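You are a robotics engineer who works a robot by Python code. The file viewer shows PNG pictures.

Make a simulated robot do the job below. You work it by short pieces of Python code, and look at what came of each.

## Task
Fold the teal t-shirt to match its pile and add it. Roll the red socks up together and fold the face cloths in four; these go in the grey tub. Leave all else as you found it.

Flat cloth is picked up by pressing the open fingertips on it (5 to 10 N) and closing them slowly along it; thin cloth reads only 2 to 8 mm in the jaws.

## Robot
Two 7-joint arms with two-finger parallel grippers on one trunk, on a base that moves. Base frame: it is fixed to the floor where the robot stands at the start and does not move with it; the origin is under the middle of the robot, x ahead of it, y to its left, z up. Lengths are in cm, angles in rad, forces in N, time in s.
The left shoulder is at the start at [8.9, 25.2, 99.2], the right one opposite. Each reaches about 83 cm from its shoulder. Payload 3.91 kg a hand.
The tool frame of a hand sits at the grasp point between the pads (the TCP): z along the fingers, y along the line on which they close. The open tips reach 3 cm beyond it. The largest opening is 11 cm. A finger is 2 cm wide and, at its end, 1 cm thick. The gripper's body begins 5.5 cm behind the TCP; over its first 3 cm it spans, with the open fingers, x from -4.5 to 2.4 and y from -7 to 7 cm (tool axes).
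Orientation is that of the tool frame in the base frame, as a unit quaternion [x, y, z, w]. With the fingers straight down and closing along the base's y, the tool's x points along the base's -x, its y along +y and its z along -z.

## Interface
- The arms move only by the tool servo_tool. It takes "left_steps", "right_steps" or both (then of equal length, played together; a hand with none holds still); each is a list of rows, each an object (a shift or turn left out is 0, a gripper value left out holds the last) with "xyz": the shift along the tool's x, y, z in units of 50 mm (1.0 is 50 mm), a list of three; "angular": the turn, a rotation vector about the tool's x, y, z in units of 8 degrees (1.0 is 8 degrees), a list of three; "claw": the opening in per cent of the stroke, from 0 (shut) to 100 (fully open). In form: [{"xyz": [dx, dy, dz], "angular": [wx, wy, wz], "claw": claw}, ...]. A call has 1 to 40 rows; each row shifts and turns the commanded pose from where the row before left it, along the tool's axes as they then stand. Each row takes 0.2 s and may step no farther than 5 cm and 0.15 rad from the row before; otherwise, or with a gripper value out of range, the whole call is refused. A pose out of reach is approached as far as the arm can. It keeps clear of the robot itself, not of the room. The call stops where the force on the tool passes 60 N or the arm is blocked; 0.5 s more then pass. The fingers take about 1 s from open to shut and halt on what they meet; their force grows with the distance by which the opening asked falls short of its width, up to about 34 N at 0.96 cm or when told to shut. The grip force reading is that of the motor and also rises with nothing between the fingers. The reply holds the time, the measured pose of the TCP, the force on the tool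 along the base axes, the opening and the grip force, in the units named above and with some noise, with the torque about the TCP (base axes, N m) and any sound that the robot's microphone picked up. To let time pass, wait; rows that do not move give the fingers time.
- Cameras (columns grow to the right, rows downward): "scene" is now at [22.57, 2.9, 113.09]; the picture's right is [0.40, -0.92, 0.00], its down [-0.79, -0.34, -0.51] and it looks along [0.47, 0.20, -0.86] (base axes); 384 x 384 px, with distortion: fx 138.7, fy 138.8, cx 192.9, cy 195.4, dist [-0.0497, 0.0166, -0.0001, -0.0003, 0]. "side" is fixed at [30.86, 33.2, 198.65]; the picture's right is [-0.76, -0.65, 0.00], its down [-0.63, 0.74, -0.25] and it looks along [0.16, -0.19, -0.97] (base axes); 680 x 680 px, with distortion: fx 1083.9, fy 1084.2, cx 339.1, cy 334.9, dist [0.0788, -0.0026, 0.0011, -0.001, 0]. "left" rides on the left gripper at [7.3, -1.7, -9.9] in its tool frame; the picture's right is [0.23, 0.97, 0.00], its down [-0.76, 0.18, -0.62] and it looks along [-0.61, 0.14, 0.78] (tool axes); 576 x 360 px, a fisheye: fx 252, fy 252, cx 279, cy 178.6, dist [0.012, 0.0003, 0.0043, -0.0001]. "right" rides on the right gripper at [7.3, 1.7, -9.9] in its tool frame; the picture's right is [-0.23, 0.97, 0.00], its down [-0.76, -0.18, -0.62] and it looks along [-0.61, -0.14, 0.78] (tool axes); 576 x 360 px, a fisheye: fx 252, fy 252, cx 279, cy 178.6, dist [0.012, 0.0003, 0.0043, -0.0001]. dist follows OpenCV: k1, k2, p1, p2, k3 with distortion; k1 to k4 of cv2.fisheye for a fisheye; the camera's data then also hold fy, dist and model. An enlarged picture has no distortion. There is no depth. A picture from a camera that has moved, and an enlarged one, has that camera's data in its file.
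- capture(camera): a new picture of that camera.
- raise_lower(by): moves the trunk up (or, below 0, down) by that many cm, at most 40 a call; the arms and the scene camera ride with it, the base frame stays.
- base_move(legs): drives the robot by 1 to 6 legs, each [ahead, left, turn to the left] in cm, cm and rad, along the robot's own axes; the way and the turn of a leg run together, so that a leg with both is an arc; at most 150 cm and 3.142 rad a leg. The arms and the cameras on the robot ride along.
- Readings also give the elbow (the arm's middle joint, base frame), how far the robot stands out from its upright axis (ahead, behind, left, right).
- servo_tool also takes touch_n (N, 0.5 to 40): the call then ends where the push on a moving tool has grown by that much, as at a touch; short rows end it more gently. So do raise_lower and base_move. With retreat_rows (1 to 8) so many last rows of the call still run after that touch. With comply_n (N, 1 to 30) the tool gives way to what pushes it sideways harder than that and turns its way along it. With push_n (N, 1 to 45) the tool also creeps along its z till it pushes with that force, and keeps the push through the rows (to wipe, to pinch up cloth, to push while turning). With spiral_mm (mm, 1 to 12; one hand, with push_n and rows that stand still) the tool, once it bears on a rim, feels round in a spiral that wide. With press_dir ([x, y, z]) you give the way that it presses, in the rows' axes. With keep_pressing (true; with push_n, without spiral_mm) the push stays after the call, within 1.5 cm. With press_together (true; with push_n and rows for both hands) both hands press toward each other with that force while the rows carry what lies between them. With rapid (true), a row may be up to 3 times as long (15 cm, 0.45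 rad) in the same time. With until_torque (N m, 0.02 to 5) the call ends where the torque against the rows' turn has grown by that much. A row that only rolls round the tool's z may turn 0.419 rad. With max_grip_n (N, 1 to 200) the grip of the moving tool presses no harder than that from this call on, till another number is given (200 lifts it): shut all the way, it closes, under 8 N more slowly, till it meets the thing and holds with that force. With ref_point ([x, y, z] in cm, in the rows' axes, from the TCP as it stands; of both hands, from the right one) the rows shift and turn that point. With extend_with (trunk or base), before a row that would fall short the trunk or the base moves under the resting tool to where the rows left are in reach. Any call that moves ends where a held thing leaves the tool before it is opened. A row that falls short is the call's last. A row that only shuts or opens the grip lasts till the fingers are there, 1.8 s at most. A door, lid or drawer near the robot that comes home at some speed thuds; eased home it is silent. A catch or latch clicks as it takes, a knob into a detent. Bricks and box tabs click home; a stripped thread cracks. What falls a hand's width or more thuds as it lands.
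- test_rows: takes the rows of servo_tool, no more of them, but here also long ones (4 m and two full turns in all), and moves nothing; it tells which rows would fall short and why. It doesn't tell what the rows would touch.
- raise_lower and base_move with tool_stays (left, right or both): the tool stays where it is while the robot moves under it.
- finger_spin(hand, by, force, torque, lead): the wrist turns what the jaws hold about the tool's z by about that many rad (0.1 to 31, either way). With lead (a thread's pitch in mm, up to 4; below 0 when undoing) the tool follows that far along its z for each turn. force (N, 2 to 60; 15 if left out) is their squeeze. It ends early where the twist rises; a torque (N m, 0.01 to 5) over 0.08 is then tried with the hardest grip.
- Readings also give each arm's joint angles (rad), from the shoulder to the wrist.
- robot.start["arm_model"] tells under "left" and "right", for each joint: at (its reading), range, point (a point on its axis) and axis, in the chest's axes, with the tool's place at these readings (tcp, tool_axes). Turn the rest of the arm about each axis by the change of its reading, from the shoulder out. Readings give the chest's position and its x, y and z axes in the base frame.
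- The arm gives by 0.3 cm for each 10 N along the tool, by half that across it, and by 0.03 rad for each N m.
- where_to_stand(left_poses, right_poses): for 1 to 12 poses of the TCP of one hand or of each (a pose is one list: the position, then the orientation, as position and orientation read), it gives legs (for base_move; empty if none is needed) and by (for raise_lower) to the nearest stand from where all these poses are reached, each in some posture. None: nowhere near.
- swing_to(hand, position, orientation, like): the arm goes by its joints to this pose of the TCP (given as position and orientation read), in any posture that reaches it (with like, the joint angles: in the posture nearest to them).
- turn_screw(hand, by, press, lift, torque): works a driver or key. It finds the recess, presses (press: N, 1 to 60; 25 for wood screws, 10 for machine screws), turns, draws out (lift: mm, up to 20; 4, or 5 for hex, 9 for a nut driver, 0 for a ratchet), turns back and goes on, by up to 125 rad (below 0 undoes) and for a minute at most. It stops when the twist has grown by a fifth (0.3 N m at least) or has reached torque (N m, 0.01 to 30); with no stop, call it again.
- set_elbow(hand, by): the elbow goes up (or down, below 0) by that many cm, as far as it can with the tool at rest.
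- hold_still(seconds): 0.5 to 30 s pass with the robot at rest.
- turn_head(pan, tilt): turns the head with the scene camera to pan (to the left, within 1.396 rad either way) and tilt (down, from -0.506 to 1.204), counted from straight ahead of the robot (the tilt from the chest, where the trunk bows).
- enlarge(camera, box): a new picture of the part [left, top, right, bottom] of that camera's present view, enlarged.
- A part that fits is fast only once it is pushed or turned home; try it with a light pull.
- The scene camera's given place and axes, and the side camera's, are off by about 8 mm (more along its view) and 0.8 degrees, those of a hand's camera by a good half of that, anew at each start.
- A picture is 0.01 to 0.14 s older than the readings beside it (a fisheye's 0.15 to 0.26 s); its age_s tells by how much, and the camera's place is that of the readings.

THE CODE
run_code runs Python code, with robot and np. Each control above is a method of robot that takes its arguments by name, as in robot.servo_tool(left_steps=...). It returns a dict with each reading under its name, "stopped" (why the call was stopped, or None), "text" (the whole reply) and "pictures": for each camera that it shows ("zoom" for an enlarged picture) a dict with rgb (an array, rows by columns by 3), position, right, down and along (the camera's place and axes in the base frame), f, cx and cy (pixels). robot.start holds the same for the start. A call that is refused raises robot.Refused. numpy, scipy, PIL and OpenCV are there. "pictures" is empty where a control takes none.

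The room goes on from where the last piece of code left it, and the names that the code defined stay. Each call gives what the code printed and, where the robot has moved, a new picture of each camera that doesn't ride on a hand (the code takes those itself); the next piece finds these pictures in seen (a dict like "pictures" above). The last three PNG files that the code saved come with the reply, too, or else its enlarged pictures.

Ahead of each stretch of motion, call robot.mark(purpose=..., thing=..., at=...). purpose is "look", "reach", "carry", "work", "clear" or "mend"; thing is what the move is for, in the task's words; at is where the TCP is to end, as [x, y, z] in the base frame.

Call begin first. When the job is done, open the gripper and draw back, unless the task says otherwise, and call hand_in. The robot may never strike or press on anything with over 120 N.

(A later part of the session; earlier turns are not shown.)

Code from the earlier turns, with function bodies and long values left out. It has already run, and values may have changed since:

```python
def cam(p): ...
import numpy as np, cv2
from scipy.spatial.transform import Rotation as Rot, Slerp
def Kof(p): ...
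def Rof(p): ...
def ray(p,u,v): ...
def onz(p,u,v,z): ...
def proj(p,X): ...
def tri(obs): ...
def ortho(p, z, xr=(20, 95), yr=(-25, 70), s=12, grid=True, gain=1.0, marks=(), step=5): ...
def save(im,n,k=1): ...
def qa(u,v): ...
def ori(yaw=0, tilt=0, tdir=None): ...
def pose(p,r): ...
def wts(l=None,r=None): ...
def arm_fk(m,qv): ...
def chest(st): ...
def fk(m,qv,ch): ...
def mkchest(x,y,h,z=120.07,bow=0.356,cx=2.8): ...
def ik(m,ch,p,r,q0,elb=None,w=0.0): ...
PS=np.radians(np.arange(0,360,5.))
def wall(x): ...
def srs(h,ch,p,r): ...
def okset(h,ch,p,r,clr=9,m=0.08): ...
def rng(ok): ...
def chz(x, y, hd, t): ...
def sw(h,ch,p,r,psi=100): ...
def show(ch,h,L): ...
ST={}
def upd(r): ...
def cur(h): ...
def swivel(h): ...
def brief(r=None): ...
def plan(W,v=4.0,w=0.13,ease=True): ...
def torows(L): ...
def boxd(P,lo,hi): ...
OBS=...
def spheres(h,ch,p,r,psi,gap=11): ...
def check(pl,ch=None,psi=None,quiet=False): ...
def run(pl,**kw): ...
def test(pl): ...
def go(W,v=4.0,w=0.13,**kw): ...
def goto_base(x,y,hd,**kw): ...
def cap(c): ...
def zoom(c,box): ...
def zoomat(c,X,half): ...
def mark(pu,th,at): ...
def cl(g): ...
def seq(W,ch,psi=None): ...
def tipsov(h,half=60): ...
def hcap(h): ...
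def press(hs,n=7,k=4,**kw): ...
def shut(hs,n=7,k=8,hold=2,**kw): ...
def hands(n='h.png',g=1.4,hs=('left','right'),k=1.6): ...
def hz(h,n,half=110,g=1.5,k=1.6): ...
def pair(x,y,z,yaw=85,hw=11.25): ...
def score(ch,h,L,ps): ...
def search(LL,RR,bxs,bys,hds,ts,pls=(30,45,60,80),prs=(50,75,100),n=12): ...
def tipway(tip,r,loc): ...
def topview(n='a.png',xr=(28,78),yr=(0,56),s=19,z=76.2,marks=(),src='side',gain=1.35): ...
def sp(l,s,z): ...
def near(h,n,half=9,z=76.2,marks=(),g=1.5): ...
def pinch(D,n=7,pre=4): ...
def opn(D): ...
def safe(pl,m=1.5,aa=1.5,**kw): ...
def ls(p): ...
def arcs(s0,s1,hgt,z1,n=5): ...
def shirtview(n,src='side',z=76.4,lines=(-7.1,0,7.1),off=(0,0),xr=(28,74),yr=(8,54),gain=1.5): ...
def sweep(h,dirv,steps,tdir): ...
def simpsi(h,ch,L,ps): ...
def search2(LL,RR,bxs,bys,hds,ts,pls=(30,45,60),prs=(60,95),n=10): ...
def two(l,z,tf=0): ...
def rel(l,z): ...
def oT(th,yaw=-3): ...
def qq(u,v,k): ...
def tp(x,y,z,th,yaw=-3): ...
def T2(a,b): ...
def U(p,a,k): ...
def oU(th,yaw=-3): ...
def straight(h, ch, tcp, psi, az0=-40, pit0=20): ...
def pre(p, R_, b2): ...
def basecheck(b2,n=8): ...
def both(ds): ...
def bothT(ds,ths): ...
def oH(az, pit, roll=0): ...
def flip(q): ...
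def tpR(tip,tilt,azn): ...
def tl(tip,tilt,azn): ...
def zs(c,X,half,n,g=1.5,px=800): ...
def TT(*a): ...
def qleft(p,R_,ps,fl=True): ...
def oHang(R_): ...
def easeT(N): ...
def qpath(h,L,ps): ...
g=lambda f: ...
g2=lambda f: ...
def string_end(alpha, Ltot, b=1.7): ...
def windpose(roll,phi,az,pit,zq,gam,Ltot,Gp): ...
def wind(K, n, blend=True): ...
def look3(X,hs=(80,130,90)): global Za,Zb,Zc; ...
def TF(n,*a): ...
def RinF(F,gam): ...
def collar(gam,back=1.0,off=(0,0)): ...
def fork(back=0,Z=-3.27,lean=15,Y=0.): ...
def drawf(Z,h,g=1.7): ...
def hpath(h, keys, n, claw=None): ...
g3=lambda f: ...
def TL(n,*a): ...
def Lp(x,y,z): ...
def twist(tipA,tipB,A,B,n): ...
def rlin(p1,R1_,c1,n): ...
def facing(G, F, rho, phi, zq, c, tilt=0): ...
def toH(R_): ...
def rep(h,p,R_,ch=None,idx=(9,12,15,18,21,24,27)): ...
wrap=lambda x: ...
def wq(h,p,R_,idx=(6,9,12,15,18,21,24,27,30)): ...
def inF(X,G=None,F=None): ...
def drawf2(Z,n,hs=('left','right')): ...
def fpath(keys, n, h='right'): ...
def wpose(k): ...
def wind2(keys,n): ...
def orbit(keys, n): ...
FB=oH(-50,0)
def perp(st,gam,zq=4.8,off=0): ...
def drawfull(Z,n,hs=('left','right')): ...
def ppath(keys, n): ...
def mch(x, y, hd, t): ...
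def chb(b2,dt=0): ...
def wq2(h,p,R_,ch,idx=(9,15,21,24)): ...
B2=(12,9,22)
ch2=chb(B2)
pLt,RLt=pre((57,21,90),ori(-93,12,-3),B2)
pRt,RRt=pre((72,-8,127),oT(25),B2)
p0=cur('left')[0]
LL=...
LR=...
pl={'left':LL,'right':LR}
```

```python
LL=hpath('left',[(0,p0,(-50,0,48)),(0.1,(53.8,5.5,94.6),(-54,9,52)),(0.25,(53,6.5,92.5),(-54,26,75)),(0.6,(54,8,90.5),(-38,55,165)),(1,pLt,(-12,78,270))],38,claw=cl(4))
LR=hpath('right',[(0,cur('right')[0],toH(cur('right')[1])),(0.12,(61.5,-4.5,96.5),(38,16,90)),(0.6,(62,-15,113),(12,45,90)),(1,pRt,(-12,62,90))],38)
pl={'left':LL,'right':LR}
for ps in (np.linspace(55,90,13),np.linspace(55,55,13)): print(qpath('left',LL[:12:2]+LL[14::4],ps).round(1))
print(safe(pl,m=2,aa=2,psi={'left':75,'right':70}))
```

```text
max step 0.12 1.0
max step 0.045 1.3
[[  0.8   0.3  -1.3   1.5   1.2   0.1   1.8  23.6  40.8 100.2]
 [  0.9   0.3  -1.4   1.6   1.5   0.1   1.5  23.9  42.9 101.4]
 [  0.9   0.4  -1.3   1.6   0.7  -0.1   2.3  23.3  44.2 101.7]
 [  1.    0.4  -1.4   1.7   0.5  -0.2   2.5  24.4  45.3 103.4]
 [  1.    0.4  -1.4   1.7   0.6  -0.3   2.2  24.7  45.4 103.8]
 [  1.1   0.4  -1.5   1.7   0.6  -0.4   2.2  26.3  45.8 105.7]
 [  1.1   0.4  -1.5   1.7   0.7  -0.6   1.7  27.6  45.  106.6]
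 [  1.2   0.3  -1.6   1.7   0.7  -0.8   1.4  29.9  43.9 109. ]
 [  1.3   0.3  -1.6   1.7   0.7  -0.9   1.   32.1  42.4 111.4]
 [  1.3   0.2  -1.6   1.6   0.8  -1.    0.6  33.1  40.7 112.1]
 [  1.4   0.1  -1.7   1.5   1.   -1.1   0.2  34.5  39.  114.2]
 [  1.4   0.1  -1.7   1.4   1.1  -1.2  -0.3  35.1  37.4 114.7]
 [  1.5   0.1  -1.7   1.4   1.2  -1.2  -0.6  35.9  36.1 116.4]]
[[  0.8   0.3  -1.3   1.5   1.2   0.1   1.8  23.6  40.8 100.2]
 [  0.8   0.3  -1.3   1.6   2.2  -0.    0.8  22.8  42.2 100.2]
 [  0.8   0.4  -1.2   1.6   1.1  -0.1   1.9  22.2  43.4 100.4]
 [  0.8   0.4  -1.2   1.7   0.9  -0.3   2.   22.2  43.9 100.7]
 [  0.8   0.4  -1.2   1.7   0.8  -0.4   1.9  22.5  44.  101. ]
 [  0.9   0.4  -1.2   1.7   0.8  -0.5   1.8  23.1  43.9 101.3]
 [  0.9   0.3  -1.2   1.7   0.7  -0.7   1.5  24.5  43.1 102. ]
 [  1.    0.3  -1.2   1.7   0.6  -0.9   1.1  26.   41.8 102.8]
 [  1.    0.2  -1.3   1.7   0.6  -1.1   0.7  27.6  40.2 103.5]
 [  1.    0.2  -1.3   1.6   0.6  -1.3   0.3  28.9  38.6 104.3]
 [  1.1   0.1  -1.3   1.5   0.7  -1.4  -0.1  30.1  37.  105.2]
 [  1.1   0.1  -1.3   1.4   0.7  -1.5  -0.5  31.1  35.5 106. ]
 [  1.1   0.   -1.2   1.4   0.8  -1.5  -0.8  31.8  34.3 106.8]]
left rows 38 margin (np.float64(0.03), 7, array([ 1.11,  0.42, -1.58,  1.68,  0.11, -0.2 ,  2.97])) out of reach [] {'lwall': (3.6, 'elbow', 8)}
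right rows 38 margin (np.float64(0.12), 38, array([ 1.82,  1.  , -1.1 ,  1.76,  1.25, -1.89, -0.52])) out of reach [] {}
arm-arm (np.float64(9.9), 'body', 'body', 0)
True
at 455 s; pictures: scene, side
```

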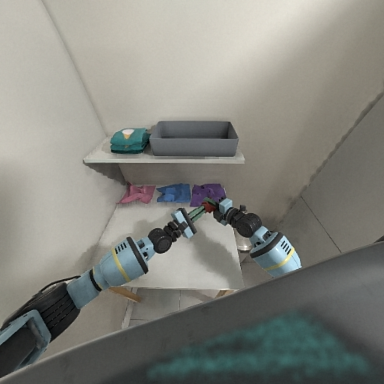

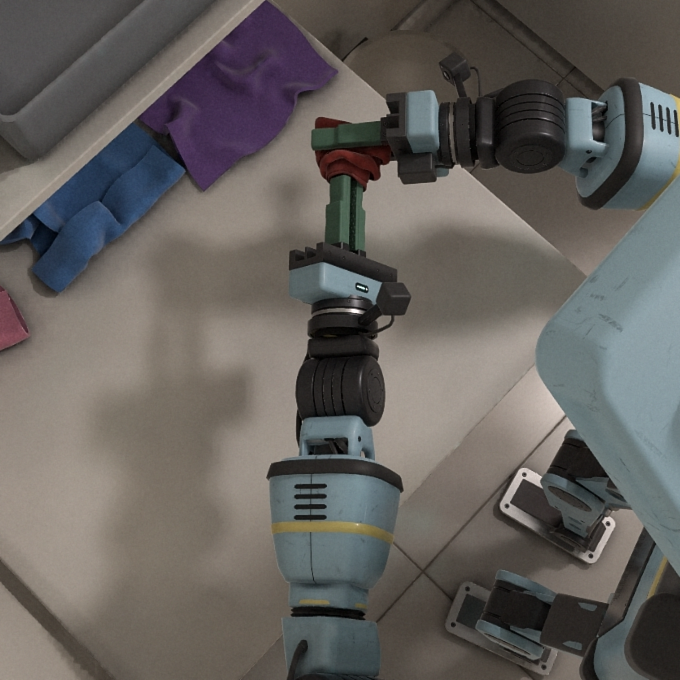

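```python
mark('carry','red socks',pRt)
r=run(pl);print(basecheck(B2))
hands('a.png')
```

```text
l [55.44  9.8  89.97] z [ 0.2  -0.04 -0.98] F [-0.4  0.1  0.1] gap 4.02 grip 0.0 E [ 37.08  34.89 120.91] sw 105 q [ 1.64  0.01 -1.97  1.35  1.36 -1.04 -0.55]
r [ 65.97 -21.01 127.  ] z [ 0.45 -0.1  -0.88] F [-0.2  0.1  0.4] gap 1.7 grip 27.1 E [ 42.69 -38.8  125.09] sw 60 q [ 1.64  0.93 -0.84  1.75  1.12 -2.01 -0.58]
  > left joints allow a turn about the tool's z of: [2.443, -3.665]
  > right joints allow a turn about the tool's z of: [3.491, -2.443]
  > stops so far: 2
{('left', 'lwall'): (6.5, 'elbow', np.float64(1.0)), ('right', 'tub'): (4.4, 'tip', np.float64(1.0))}
4.4
at 463 s; pictures: scene, side, a.png
```

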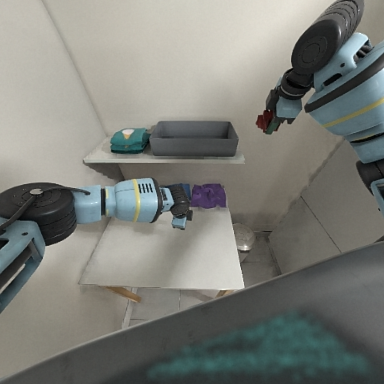

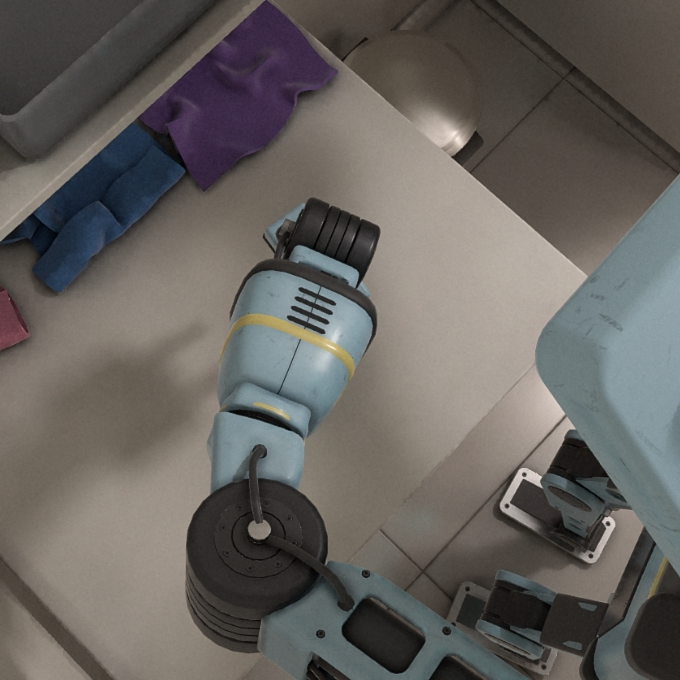

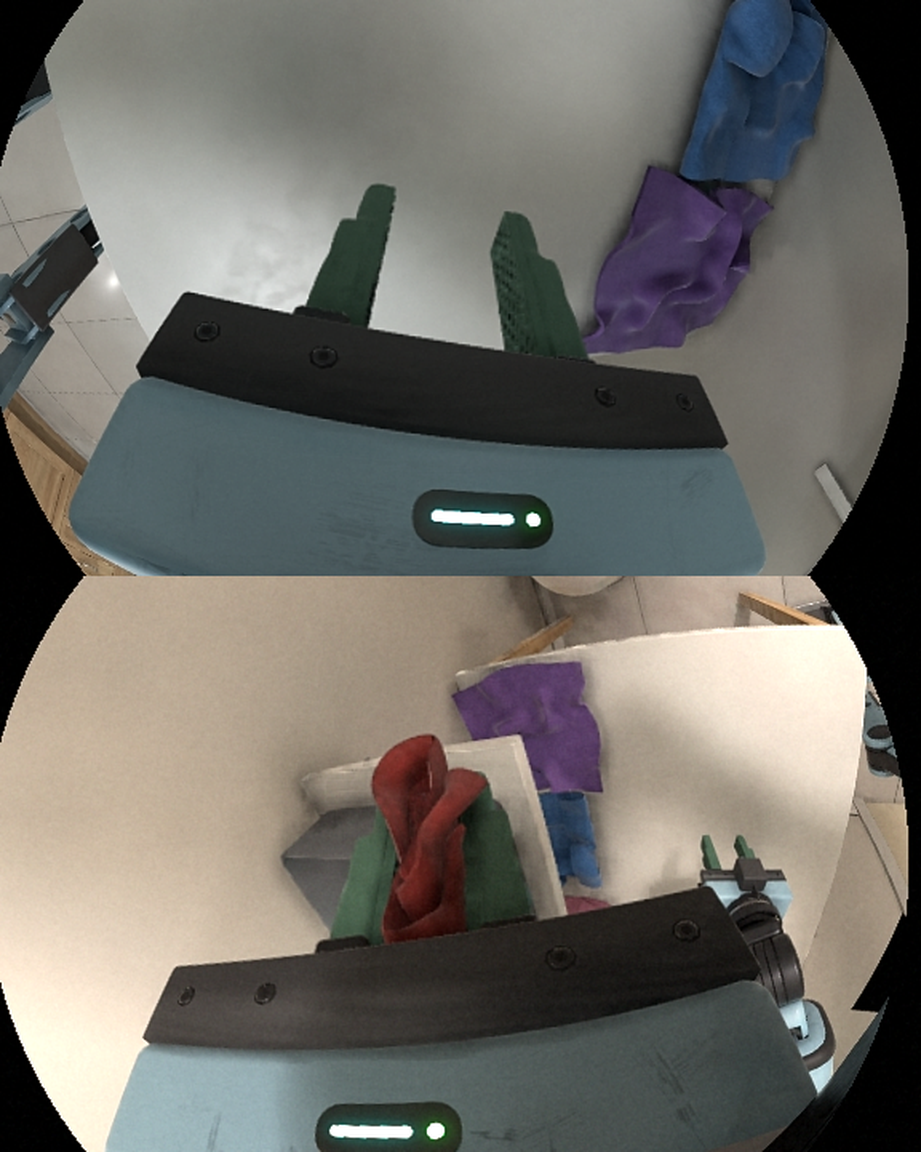

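```python
mark('carry','red socks',(72,-8,127))
r=goto_base(*B2)
if not r['stopped']:
    pl=plan({'right':[((80,-8.5,125.5),oT(22),None),((84.5,-8.5,123),oT(17),None)]},v=3,w=0.1)
    if safe(pl,m=1.5,psi={'right':65}):
        mark('carry','red socks',(84.5,-8.5,123))
        r=run(pl)
        hands('a.png',hs=('right',),k=2);Zs=zs('scene',np.array([85,-3,116.]),45,'b.png',g=1.3)
```

```text
l [56.99 21.   90.  ] z [ 0.21 -0.01 -0.98] F [-0.3  0.1  0. ] gap 4.02 grip 0.0 E [ 34.91  42.9  120.89] sw 105 q [ 1.64  0.01 -1.97  1.35  1.36 -1.04 -0.55]
r [ 72.2   -7.83 127.05] z [ 0.47 -0.02 -0.88] F [0.  0.2 0.5] gap 1.7 grip 27.2 E [ 52.09 -29.   125.1 ] sw 60 q [ 1.64  0.93 -0.84  1.75  1.12 -2.01 -0.58]
  > stops so far: 2
base [11.6, 9.09, 0.381]
right rows 6 margin (np.float64(0.06), 0, array([ 1.72,  0.96, -0.96,  1.75,  1.18, -1.95, -0.55])) out of reach [] {}
arm-arm (np.float64(28.6), 'wrist', 'body', 0)
l [57.01 21.02 90.  ] z [ 0.21 -0.01 -0.98] F [-0.3  0.  -0.1] gap 4.02 grip 0.1 E [ 34.91  42.9  120.89] sw 105 q [ 1.65  0.01 -1.97  1.36  1.36 -1.04 -0.55]
r [ 84.52  -8.48 122.98] z [ 0.29 -0.01 -0.96] F [-0.4  0.   0.4] gap 1.7 grip 26.8 E [ 54.49 -22.2  128.52] sw 65 q [ 1.82  0.72 -1.13  0.99  1.15 -1.77 -0.96]
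  > right joints allow a turn about the tool's z of: [4.189, -2.094]
  > stops so far: 2
at 470 s; pictures: scene, side, a.png, b.png
```

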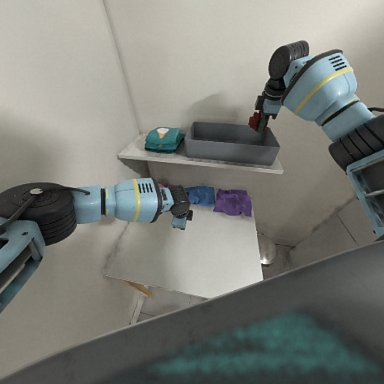

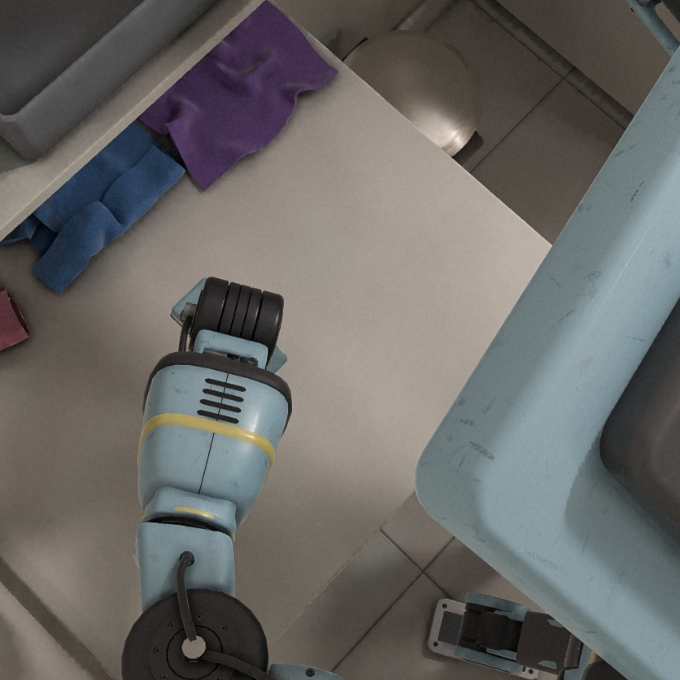

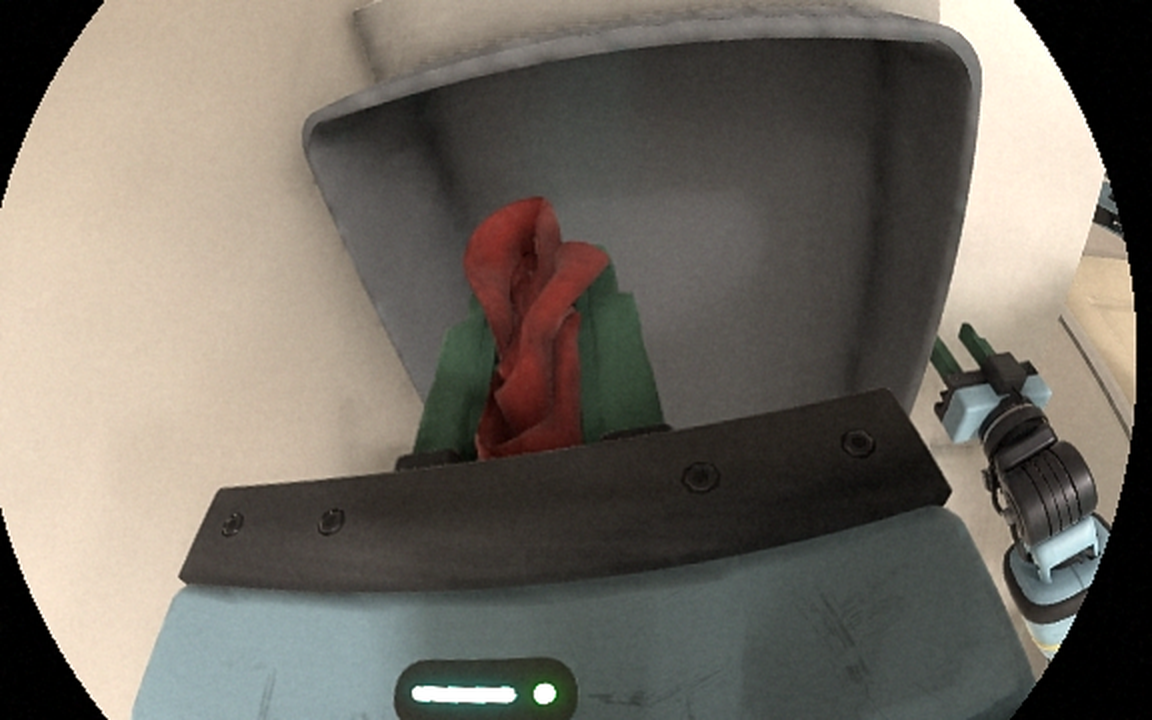

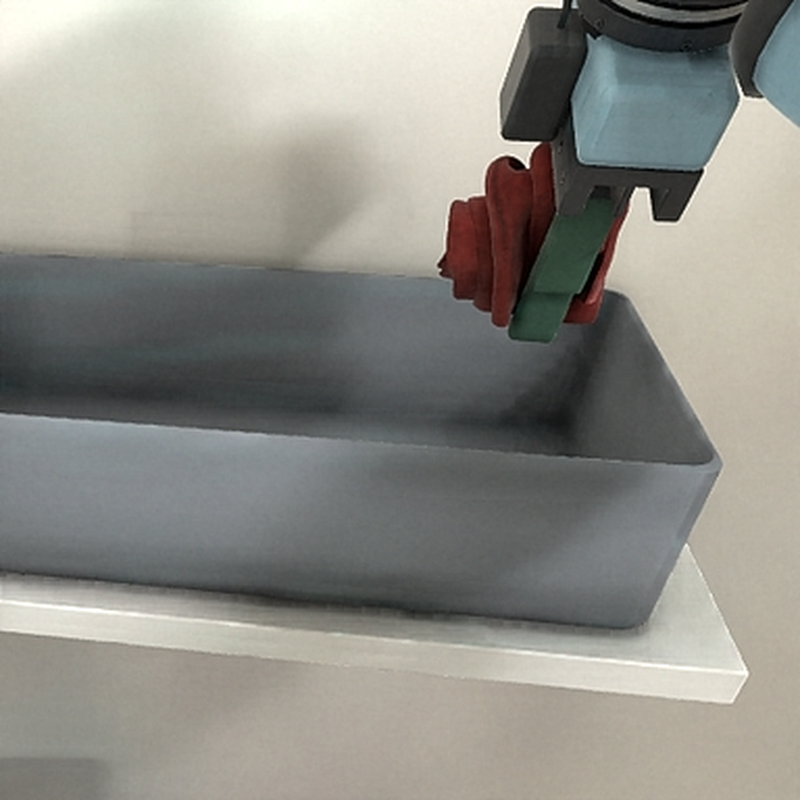

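```python
Pr=dict(hcap('right'));Pr['k']=2
TT((Pr,(972,38)),(Zs,(720,463)));TT((Pr,(307,120)),(Zs,(622,290)))
for z in (118.5,119,120,121):
    print(z,[onz(Pr,u/2,v/2,z)[:2].round(1).tolist() for u,v in((972,38),(307,120),(650,35),(940,300),(370,290))])
im=ortho(Pr,119.3,xr=(68,102),yr=(-22,12),s=24,gain=1.4,step=2);save(im,'a.png')
im=ortho(Pr,111.5,xr=(68,102),yr=(-22,12),s=24,gain=1.8,step=2);save(im,'b.png')
```

```text
[ 73.68 -14.08 119.75] [0.11, 0.11]
[ 92.3  -15.03 119.82] [0.69, 0.69]
118.5 [[73.0, -14.0], [93.0, -15.5], [81.3, -14.7], [73.5, -6.2], [94.1, -8.3]]
119 [[73.3, -14.1], [92.5, -15.5], [81.2, -14.7], [73.7, -6.5], [93.5, -8.6]]
120 [[73.7, -14.2], [91.5, -15.5], [81.1, -14.8], [74.1, -7.2], [92.4, -9.1]]
121 [[74.2, -14.3], [90.5, -15.5], [80.9, -14.8], [74.6, -7.9], [91.3, -9.7]]
at 470 s; pictures: a.png, b.png
```

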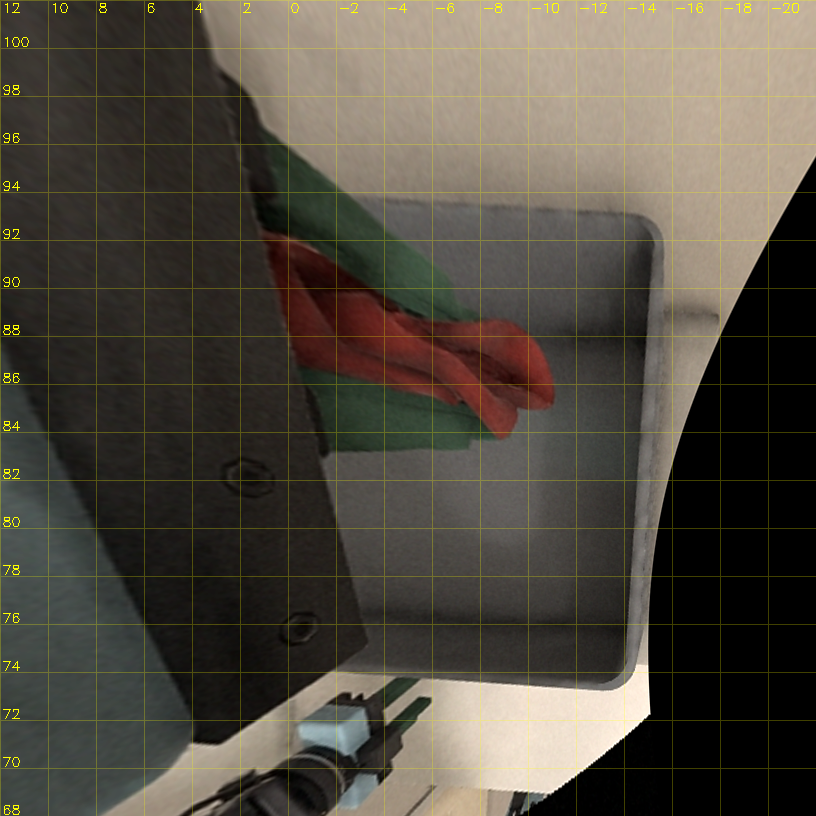

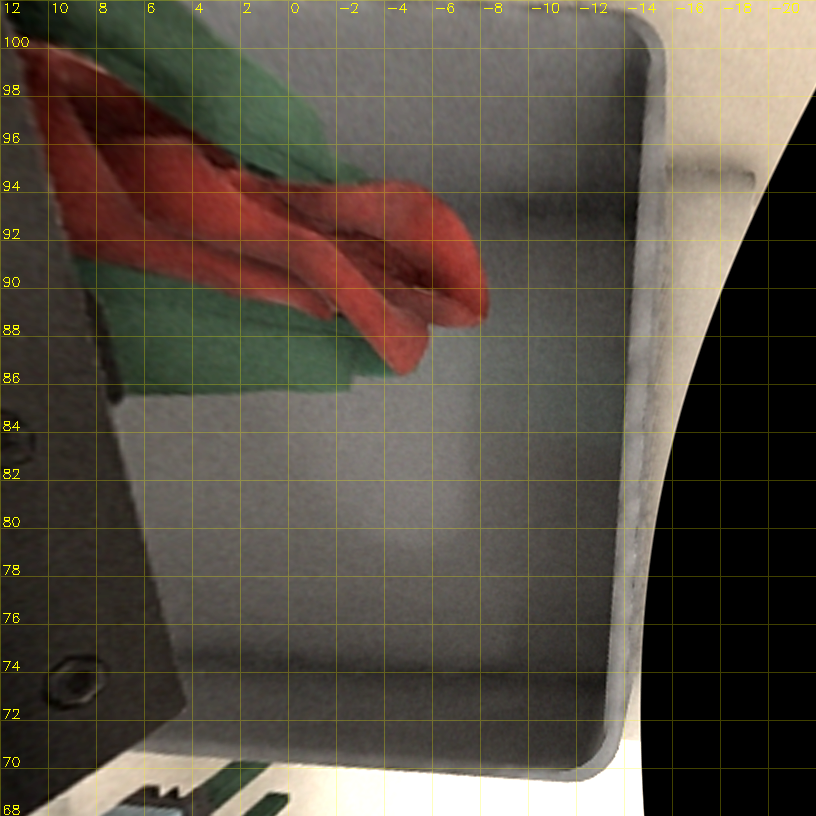

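```python
OBS['tub']=([74.4,-10.6,111],[94,26,119.8])
mark('carry','red socks',(85.3,-10,115))
r=go({'right':[((85.3,-10,117.3),oT(12),None)]},v=2,w=0.06)
r=upd(robot.servo_tool(right_steps=torows([(cur('right')[0]-np.array([0,0,0.4*i]),cur('right')[1],0) for i in range(10)]),touch_n=2.0));brief(r)
Zc=zs('right',cur('right')[0],120,'a.png',g=2.0)
```

```text
l [57.03 21.02 89.98] z [ 0.21 -0.01 -0.98] F [-0.3 -0.1  0. ] gap 4.02 grip 0.1 E [ 34.91  42.9  120.89] sw 105 q [ 1.65  0.01 -1.97  1.36  1.36 -1.04 -0.55]
r [ 85.33 -10.05 117.3 ] z [ 0.21 -0.01 -0.98] F [-0.2 -0.1  0.7] gap 1.7 grip 27.3 E [ 54.71 -22.   126.39] sw 65 q [ 1.74  0.71 -1.13  0.91  1.17 -1.74 -1.02]
  > right joints allow a turn about the tool's z of: [4.189, -1.92]
  > stops so far: 2
STOPPED: stopped in row 8 (right hand): the force on the tool changed by as much as was asked; the commanded pose now lies on the row's line, as far along as the tool got
l [57.02 21.02 89.97] z [ 0.21 -0.01 -0.98] F [-0.5  0.1 -0.1] gap 4.02 grip 0.1 E [ 34.91  42.92 120.8 ] sw 105 q [ 1.65  0.01 -1.97  1.36  1.36 -1.04 -0.55]
r [ 85.4  -10.04 114.71] z [ 0.2  -0.01 -0.98] F [-0.6 -0.1  2.4] gap 1.7 grip 26.7 E [ 54.61 -22.38 124.99] sw 65 q [ 1.68  0.73 -1.12  0.93  1.16 -1.7  -1.01]
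  > right joints allow a turn about the tool's z of: [4.189, -1.92]
  > stops so far: 2
  > stopped in row 8 (right hand): the force on the tool changed by as much as was asked; the commanded pose now lies on the row's line, as far along as the tool got
at 475 s; pictures: scene, side, a.png
```

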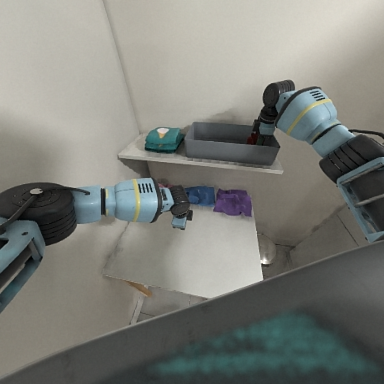

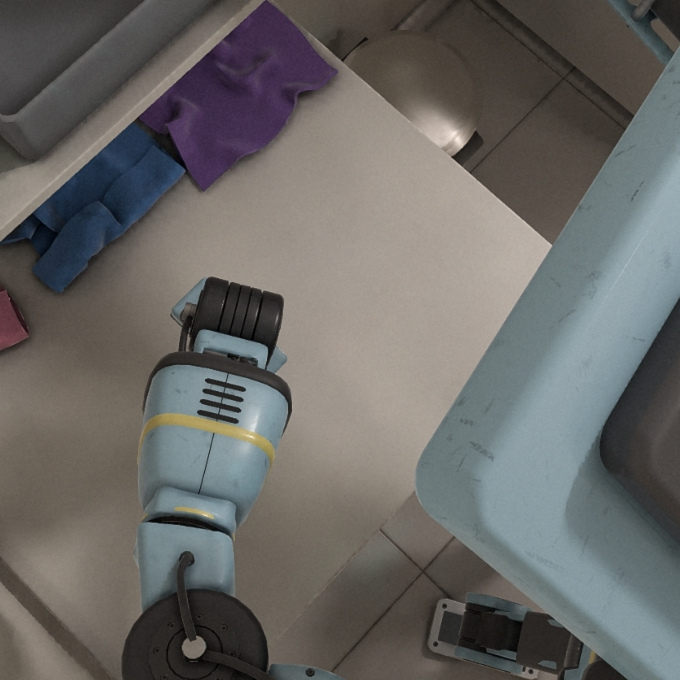

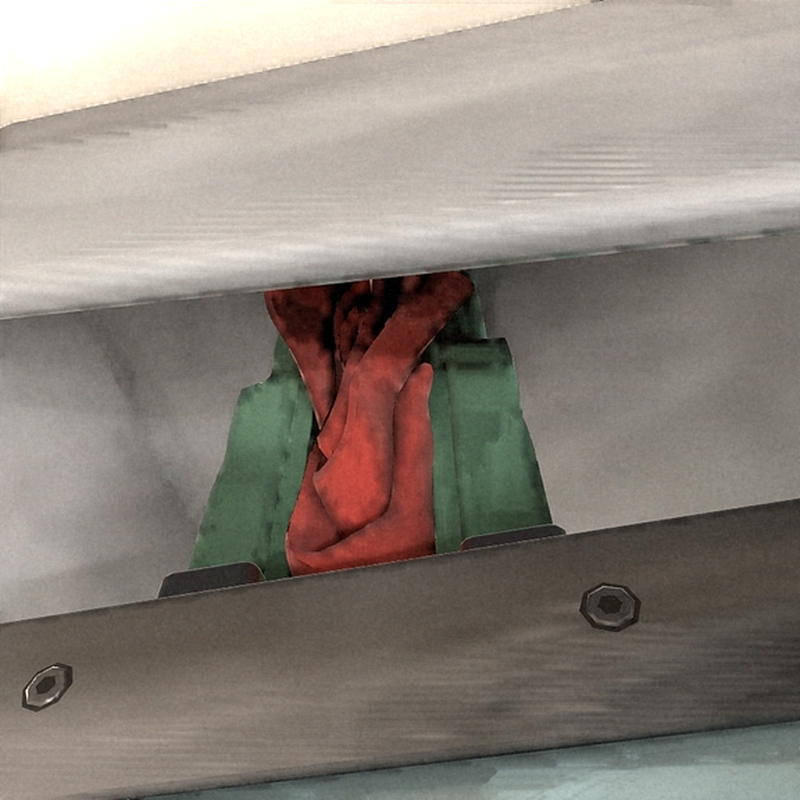

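```python
p1,R1=cur('right');L=[]
for f in easeT(10):
    g=1.7+(8.5-1.7)*f;L.append((p1+np.array([-(g-1.7)/2*0.98,0.1*f,0.25*min(f*4,1)+1.7*f]),R1,cl(g) if f>0 else 0.))
mark('clear','red socks',L[-1][0])
r=run({'right':L},touch_n=6)
Zc=zs('right',cur('right')[0],140,'a.png',g=2.0);Zs=zs('scene',np.array([83,-8,117.]),25,'b.png',g=1.4)
```

```text
l [57.02 21.03 89.98] z [ 0.21 -0.01 -0.98] F [-0.4 -0.1  0.1] gap 4.02 grip 0.0 E [ 34.91  42.88 120.9 ] sw 105 q [ 1.64  0.01 -1.97  1.35  1.36 -1.04 -0.55]
r [ 81.99 -10.   116.67] z [ 0.2  -0.02 -0.98] F [-0.1  0.   1. ] gap 8.53 grip 0.1 E [ 53.68 -25.31 124.78] sw 65 q [ 1.67  0.82 -1.09  1.16  1.2  -1.79 -0.89]
  > right joints allow a turn about the tool's z of: [4.014, -2.094]
  > stops so far: 2
at 478 s; pictures: scene, side, a.png, b.png
```

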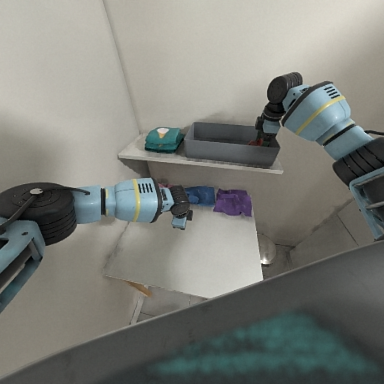

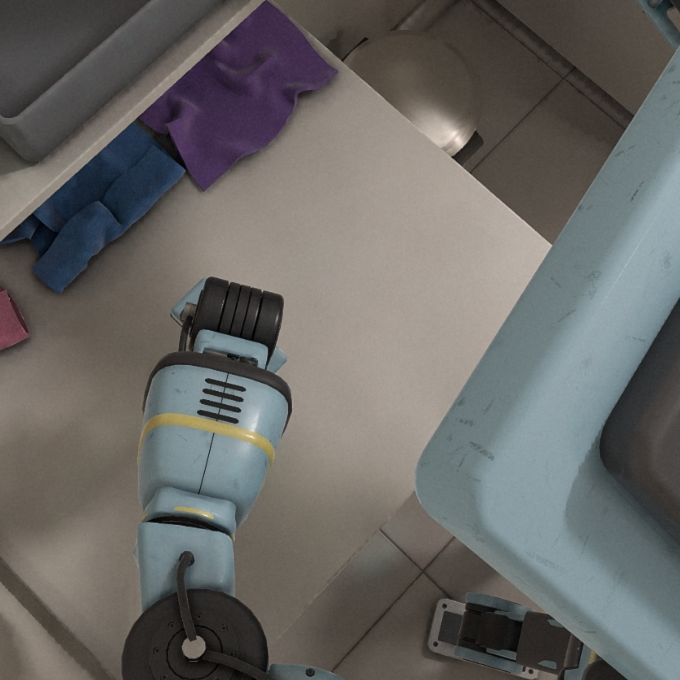

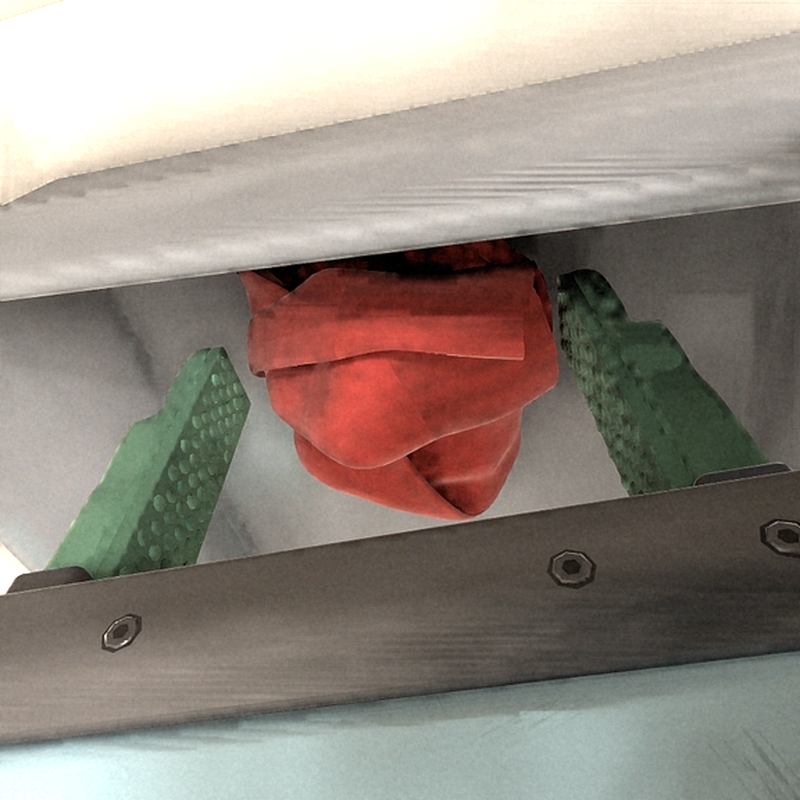

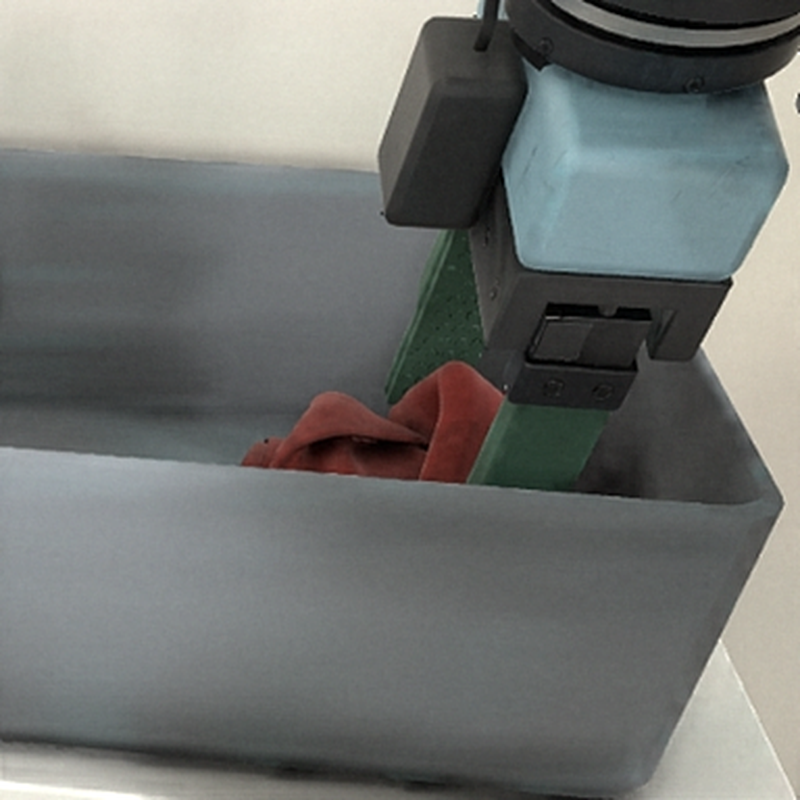

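```python
mark('clear','red socks',(81,-8,124.5))
r=go({'right':[((81.6,-10,120.5),None,None),((81,-8,124.5),oT(18),None)]},v=2,w=0.06)
Zc=zs('right',np.array([83,-8,113.]),70,'a.png',g=2.0);Zs=zs('scene',np.array([83,-8,116.]),18,'b.png',g=1.4)
Pr=hcap('right');save(ortho(Pr,113.5,xr=(72,95),yr=(-17,4),s=38,gain=1.8,step=2),'c.png')
```

```text
l [57.02 21.02 89.96] z [ 0.21 -0.01 -0.98] F [-0.3  0.   0.1] gap 4.02 grip 0.0 E [ 34.89  42.9  120.81] sw 105 q [ 1.64  0.01 -1.97  1.35  1.36 -1.04 -0.55]
r [ 80.99  -7.97 124.54] z [ 0.3  -0.01 -0.95] F [-0.2 -0.1  0.9] gap 8.53 grip 0.0 E [ 53.9  -24.48 127.71] sw 65 q [ 1.78  0.79 -1.05  1.22  1.16 -1.87 -0.84]
  > right joints allow a turn about the tool's z of: [3.84, -2.094]
  > stops so far: 2
at 480 s; pictures: scene, side, a.png, b.png, c.png
```

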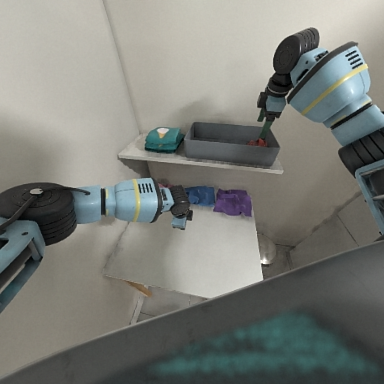

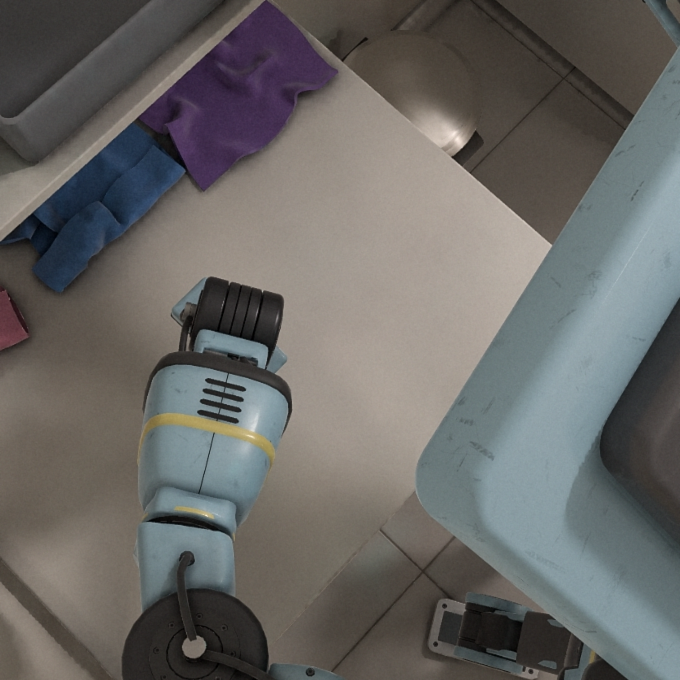

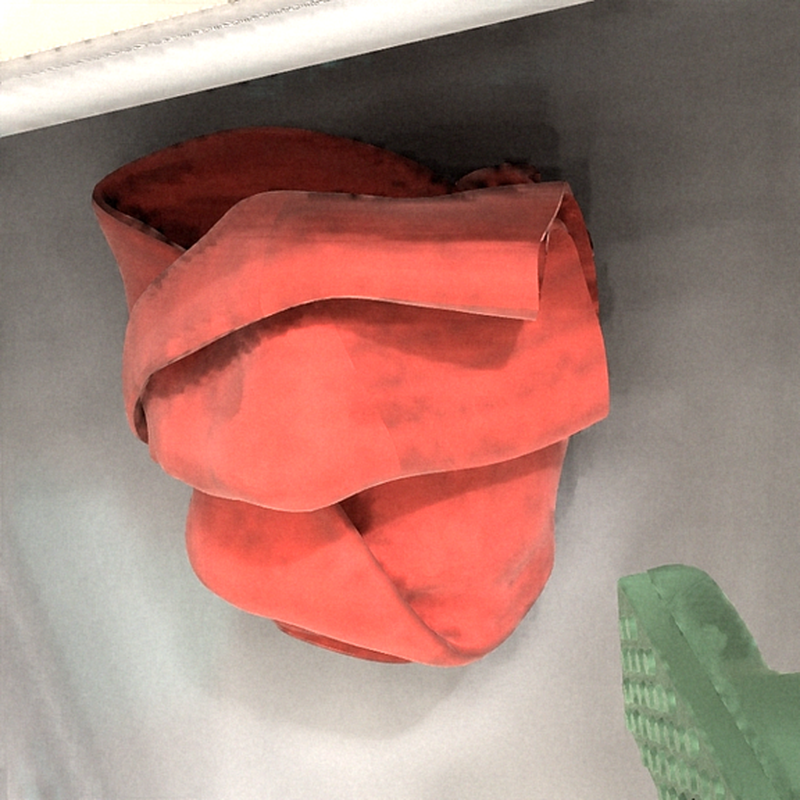

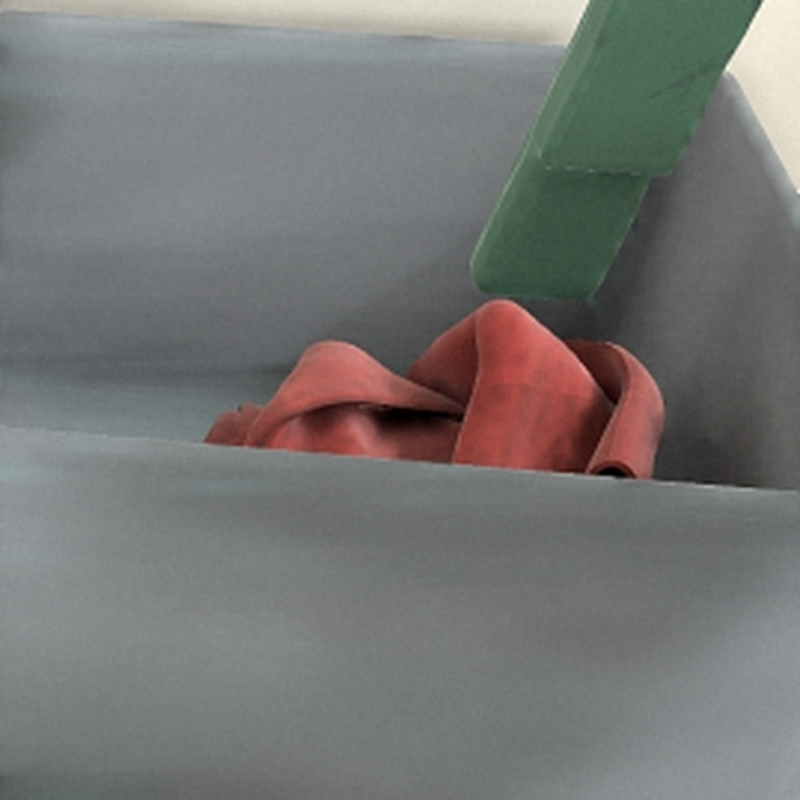

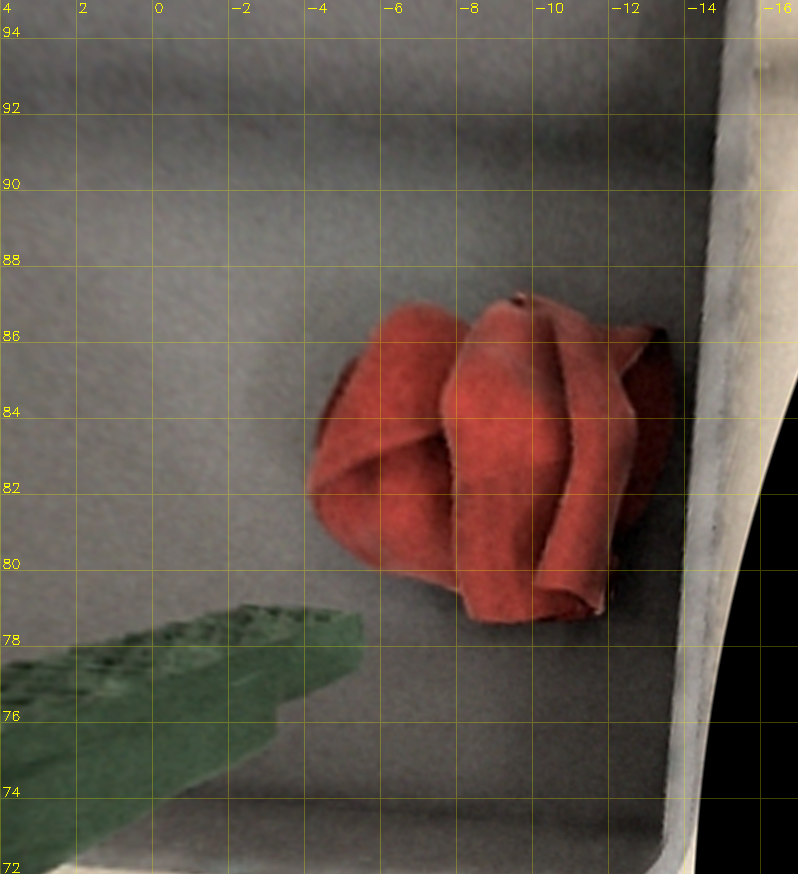

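```python
def oTL(th,yaw=-3): return ori(-90+yaw,th,yaw)
def evalp(h,ch,p,R_):
    o=srs(h,ch,np.array(p,float),R_)
    if o is None: return 'OOR'
    Q,E,mg,W=o;sh=ch[0]+ch[1]@np.array([2,25.2 if h=='left' else -25.2,0])
    ok=(mg>0.1)&(PS>np.radians(25))&(PS<np.radians(140))&(Q[:,1]>-0.25)
    return 'd%d Ey%d %s'%(np.linalg.norm(W-sh),E[:,1].max() if h=='left' else 0,rng(ok))
poses=[('right',(75.5,-5,79),oU(35)),('right',(52,3,79),oU(25)),('left',(69,13,79),oTL(6)),('right',(69,-7,79),oT(6)),('left',(48,14,81),oTL(45)),('right',(48,-6,81),oT(45)),
       ('left',(84,17,80),ori(0,45,-10)),('right',(84,15,80),oU(45,15)),('left',(80,35,79),ori(0,40,0)),('left',(53,-6,79),ori(0,6,-90)),('left',(53,15,82),ori(0,45,-90)),('right',(53,14,79),ori(0,6,90)),('right',(53,-7,82),ori(0,45,90))]
for b,t in (((7,3,3),13),((8,4,6),15),((9,5,8),17),((7,3,5),17)):
    ch=chz(*b,t);print(b,t)
    for h,p,R_ in poses: print('   ',h,p,evalp(h,ch,p,R_))
```

```text
(7, 3, 3) 13
    right (75.5, -5, 79) d55 Ey0 30..135
    right (52, 3, 79) d42 Ey0 30..135
    left (69, 13, 79) d59 Ey32 30..135
    right (69, -7, 79) d56 Ey0 30..135
    left (48, 14, 81) d32 Ey45 30..125
    right (48, -6, 81) d31 Ey0 30..125
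    left (84, 17, 80) d62 Ey31 30..135
    right (84, 15, 80) OOR
    left (80, 35, 79) d59 Ey44 30..135
    left (53, -6, 79) d54 Ey25 30..130
    left (53, 15, 82) d44 Ey51 30..120
    right (53, 14, 79) d53 Ey0 30..135
    right (53, -7, 82) d42 Ey0 30..125
(8, 4, 6) 15
    right (75.5, -5, 79) d54 Ey0 30..135
    right (52, 3, 79) d40 Ey0 30..135
    left (69, 13, 79) d60 Ey31 30..135
    right (69, -7, 79) d54 Ey0 30..135
    left (48, 14, 81) d34 Ey45 30..125
    right (48, -6, 81) d30 Ey0 30..120
    left (84, 17, 80) OOR
    right (84, 15, 80) OOR
    left (80, 35, 79) d60 Ey43 30..135
    left (53, -6, 79) d56 Ey24 40..110
    left (53, 15, 82) d45 Ey51 30..120
    right (53, 14, 79) d51 Ey0 30..135
    right (53, -7, 82) d41 Ey0 30..125
(9, 5, 8) 17
    right (75.5, -5, 79) d53 Ey0 30..135
    right (52, 3, 79) d40 Ey0 30..130
    left (69, 13, 79) d61 Ey30 30..135
    right (69, -7, 79) d54 Ey0 30..135
    left (48, 14, 81) d36 Ey45 30..125
    right (48, -6, 81) d30 Ey0 30..115
    left (84, 17, 80) OOR
    right (84, 15, 80) OOR
    left (80, 35, 79) d61 Ey42 30..135
    left (53, -6, 79) d57 Ey23 65..80
    left (53, 15, 82) d47 Ey51 30..120
    right (53, 14, 79) d50 Ey0 30..135
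    right (53, -7, 82) d40 Ey0 30..125
(7, 3, 5) 17
    right (75.5, -5, 79) d57 Ey0 30..135
    right (52, 3, 79) d43 Ey0 30..135
    left (69, 13, 79) d61 Ey29 30..135
    right (69, -7, 79) d57 Ey0 30..135
    left (48, 14, 81) d35 Ey45 30..125
    right (48, -6, 81) d33 Ey0 30..120
    left (84, 17, 80) OOR
    right (84, 15, 80) OOR
    left (80, 35, 79) d62 Ey39 30..135
    left (53, -6, 79) d56 Ey23 35..115
    left (53, 15, 82) d47 Ey49 30..120
    right (53, 14, 79) d54 Ey0 30..135
    right (53, -7, 82) d43 Ey0 30..120
at 480 s; pictures: none, as the robot has not moved
```

```python
topview('a.png',xr=(62,100),yr=(-22,56),s=14,z=76.3,src='side',gain=1.7)
topview('b.png',xr=(66,102),yr=(-22,20),s=24,z=76.3,src='scene',gain=1.4)
Z=zs('side',np.array([78,-5,76.]),125,'c.png',g=1.9)
```

```text
at 480 s; pictures: a.png, b.png, c.png
```

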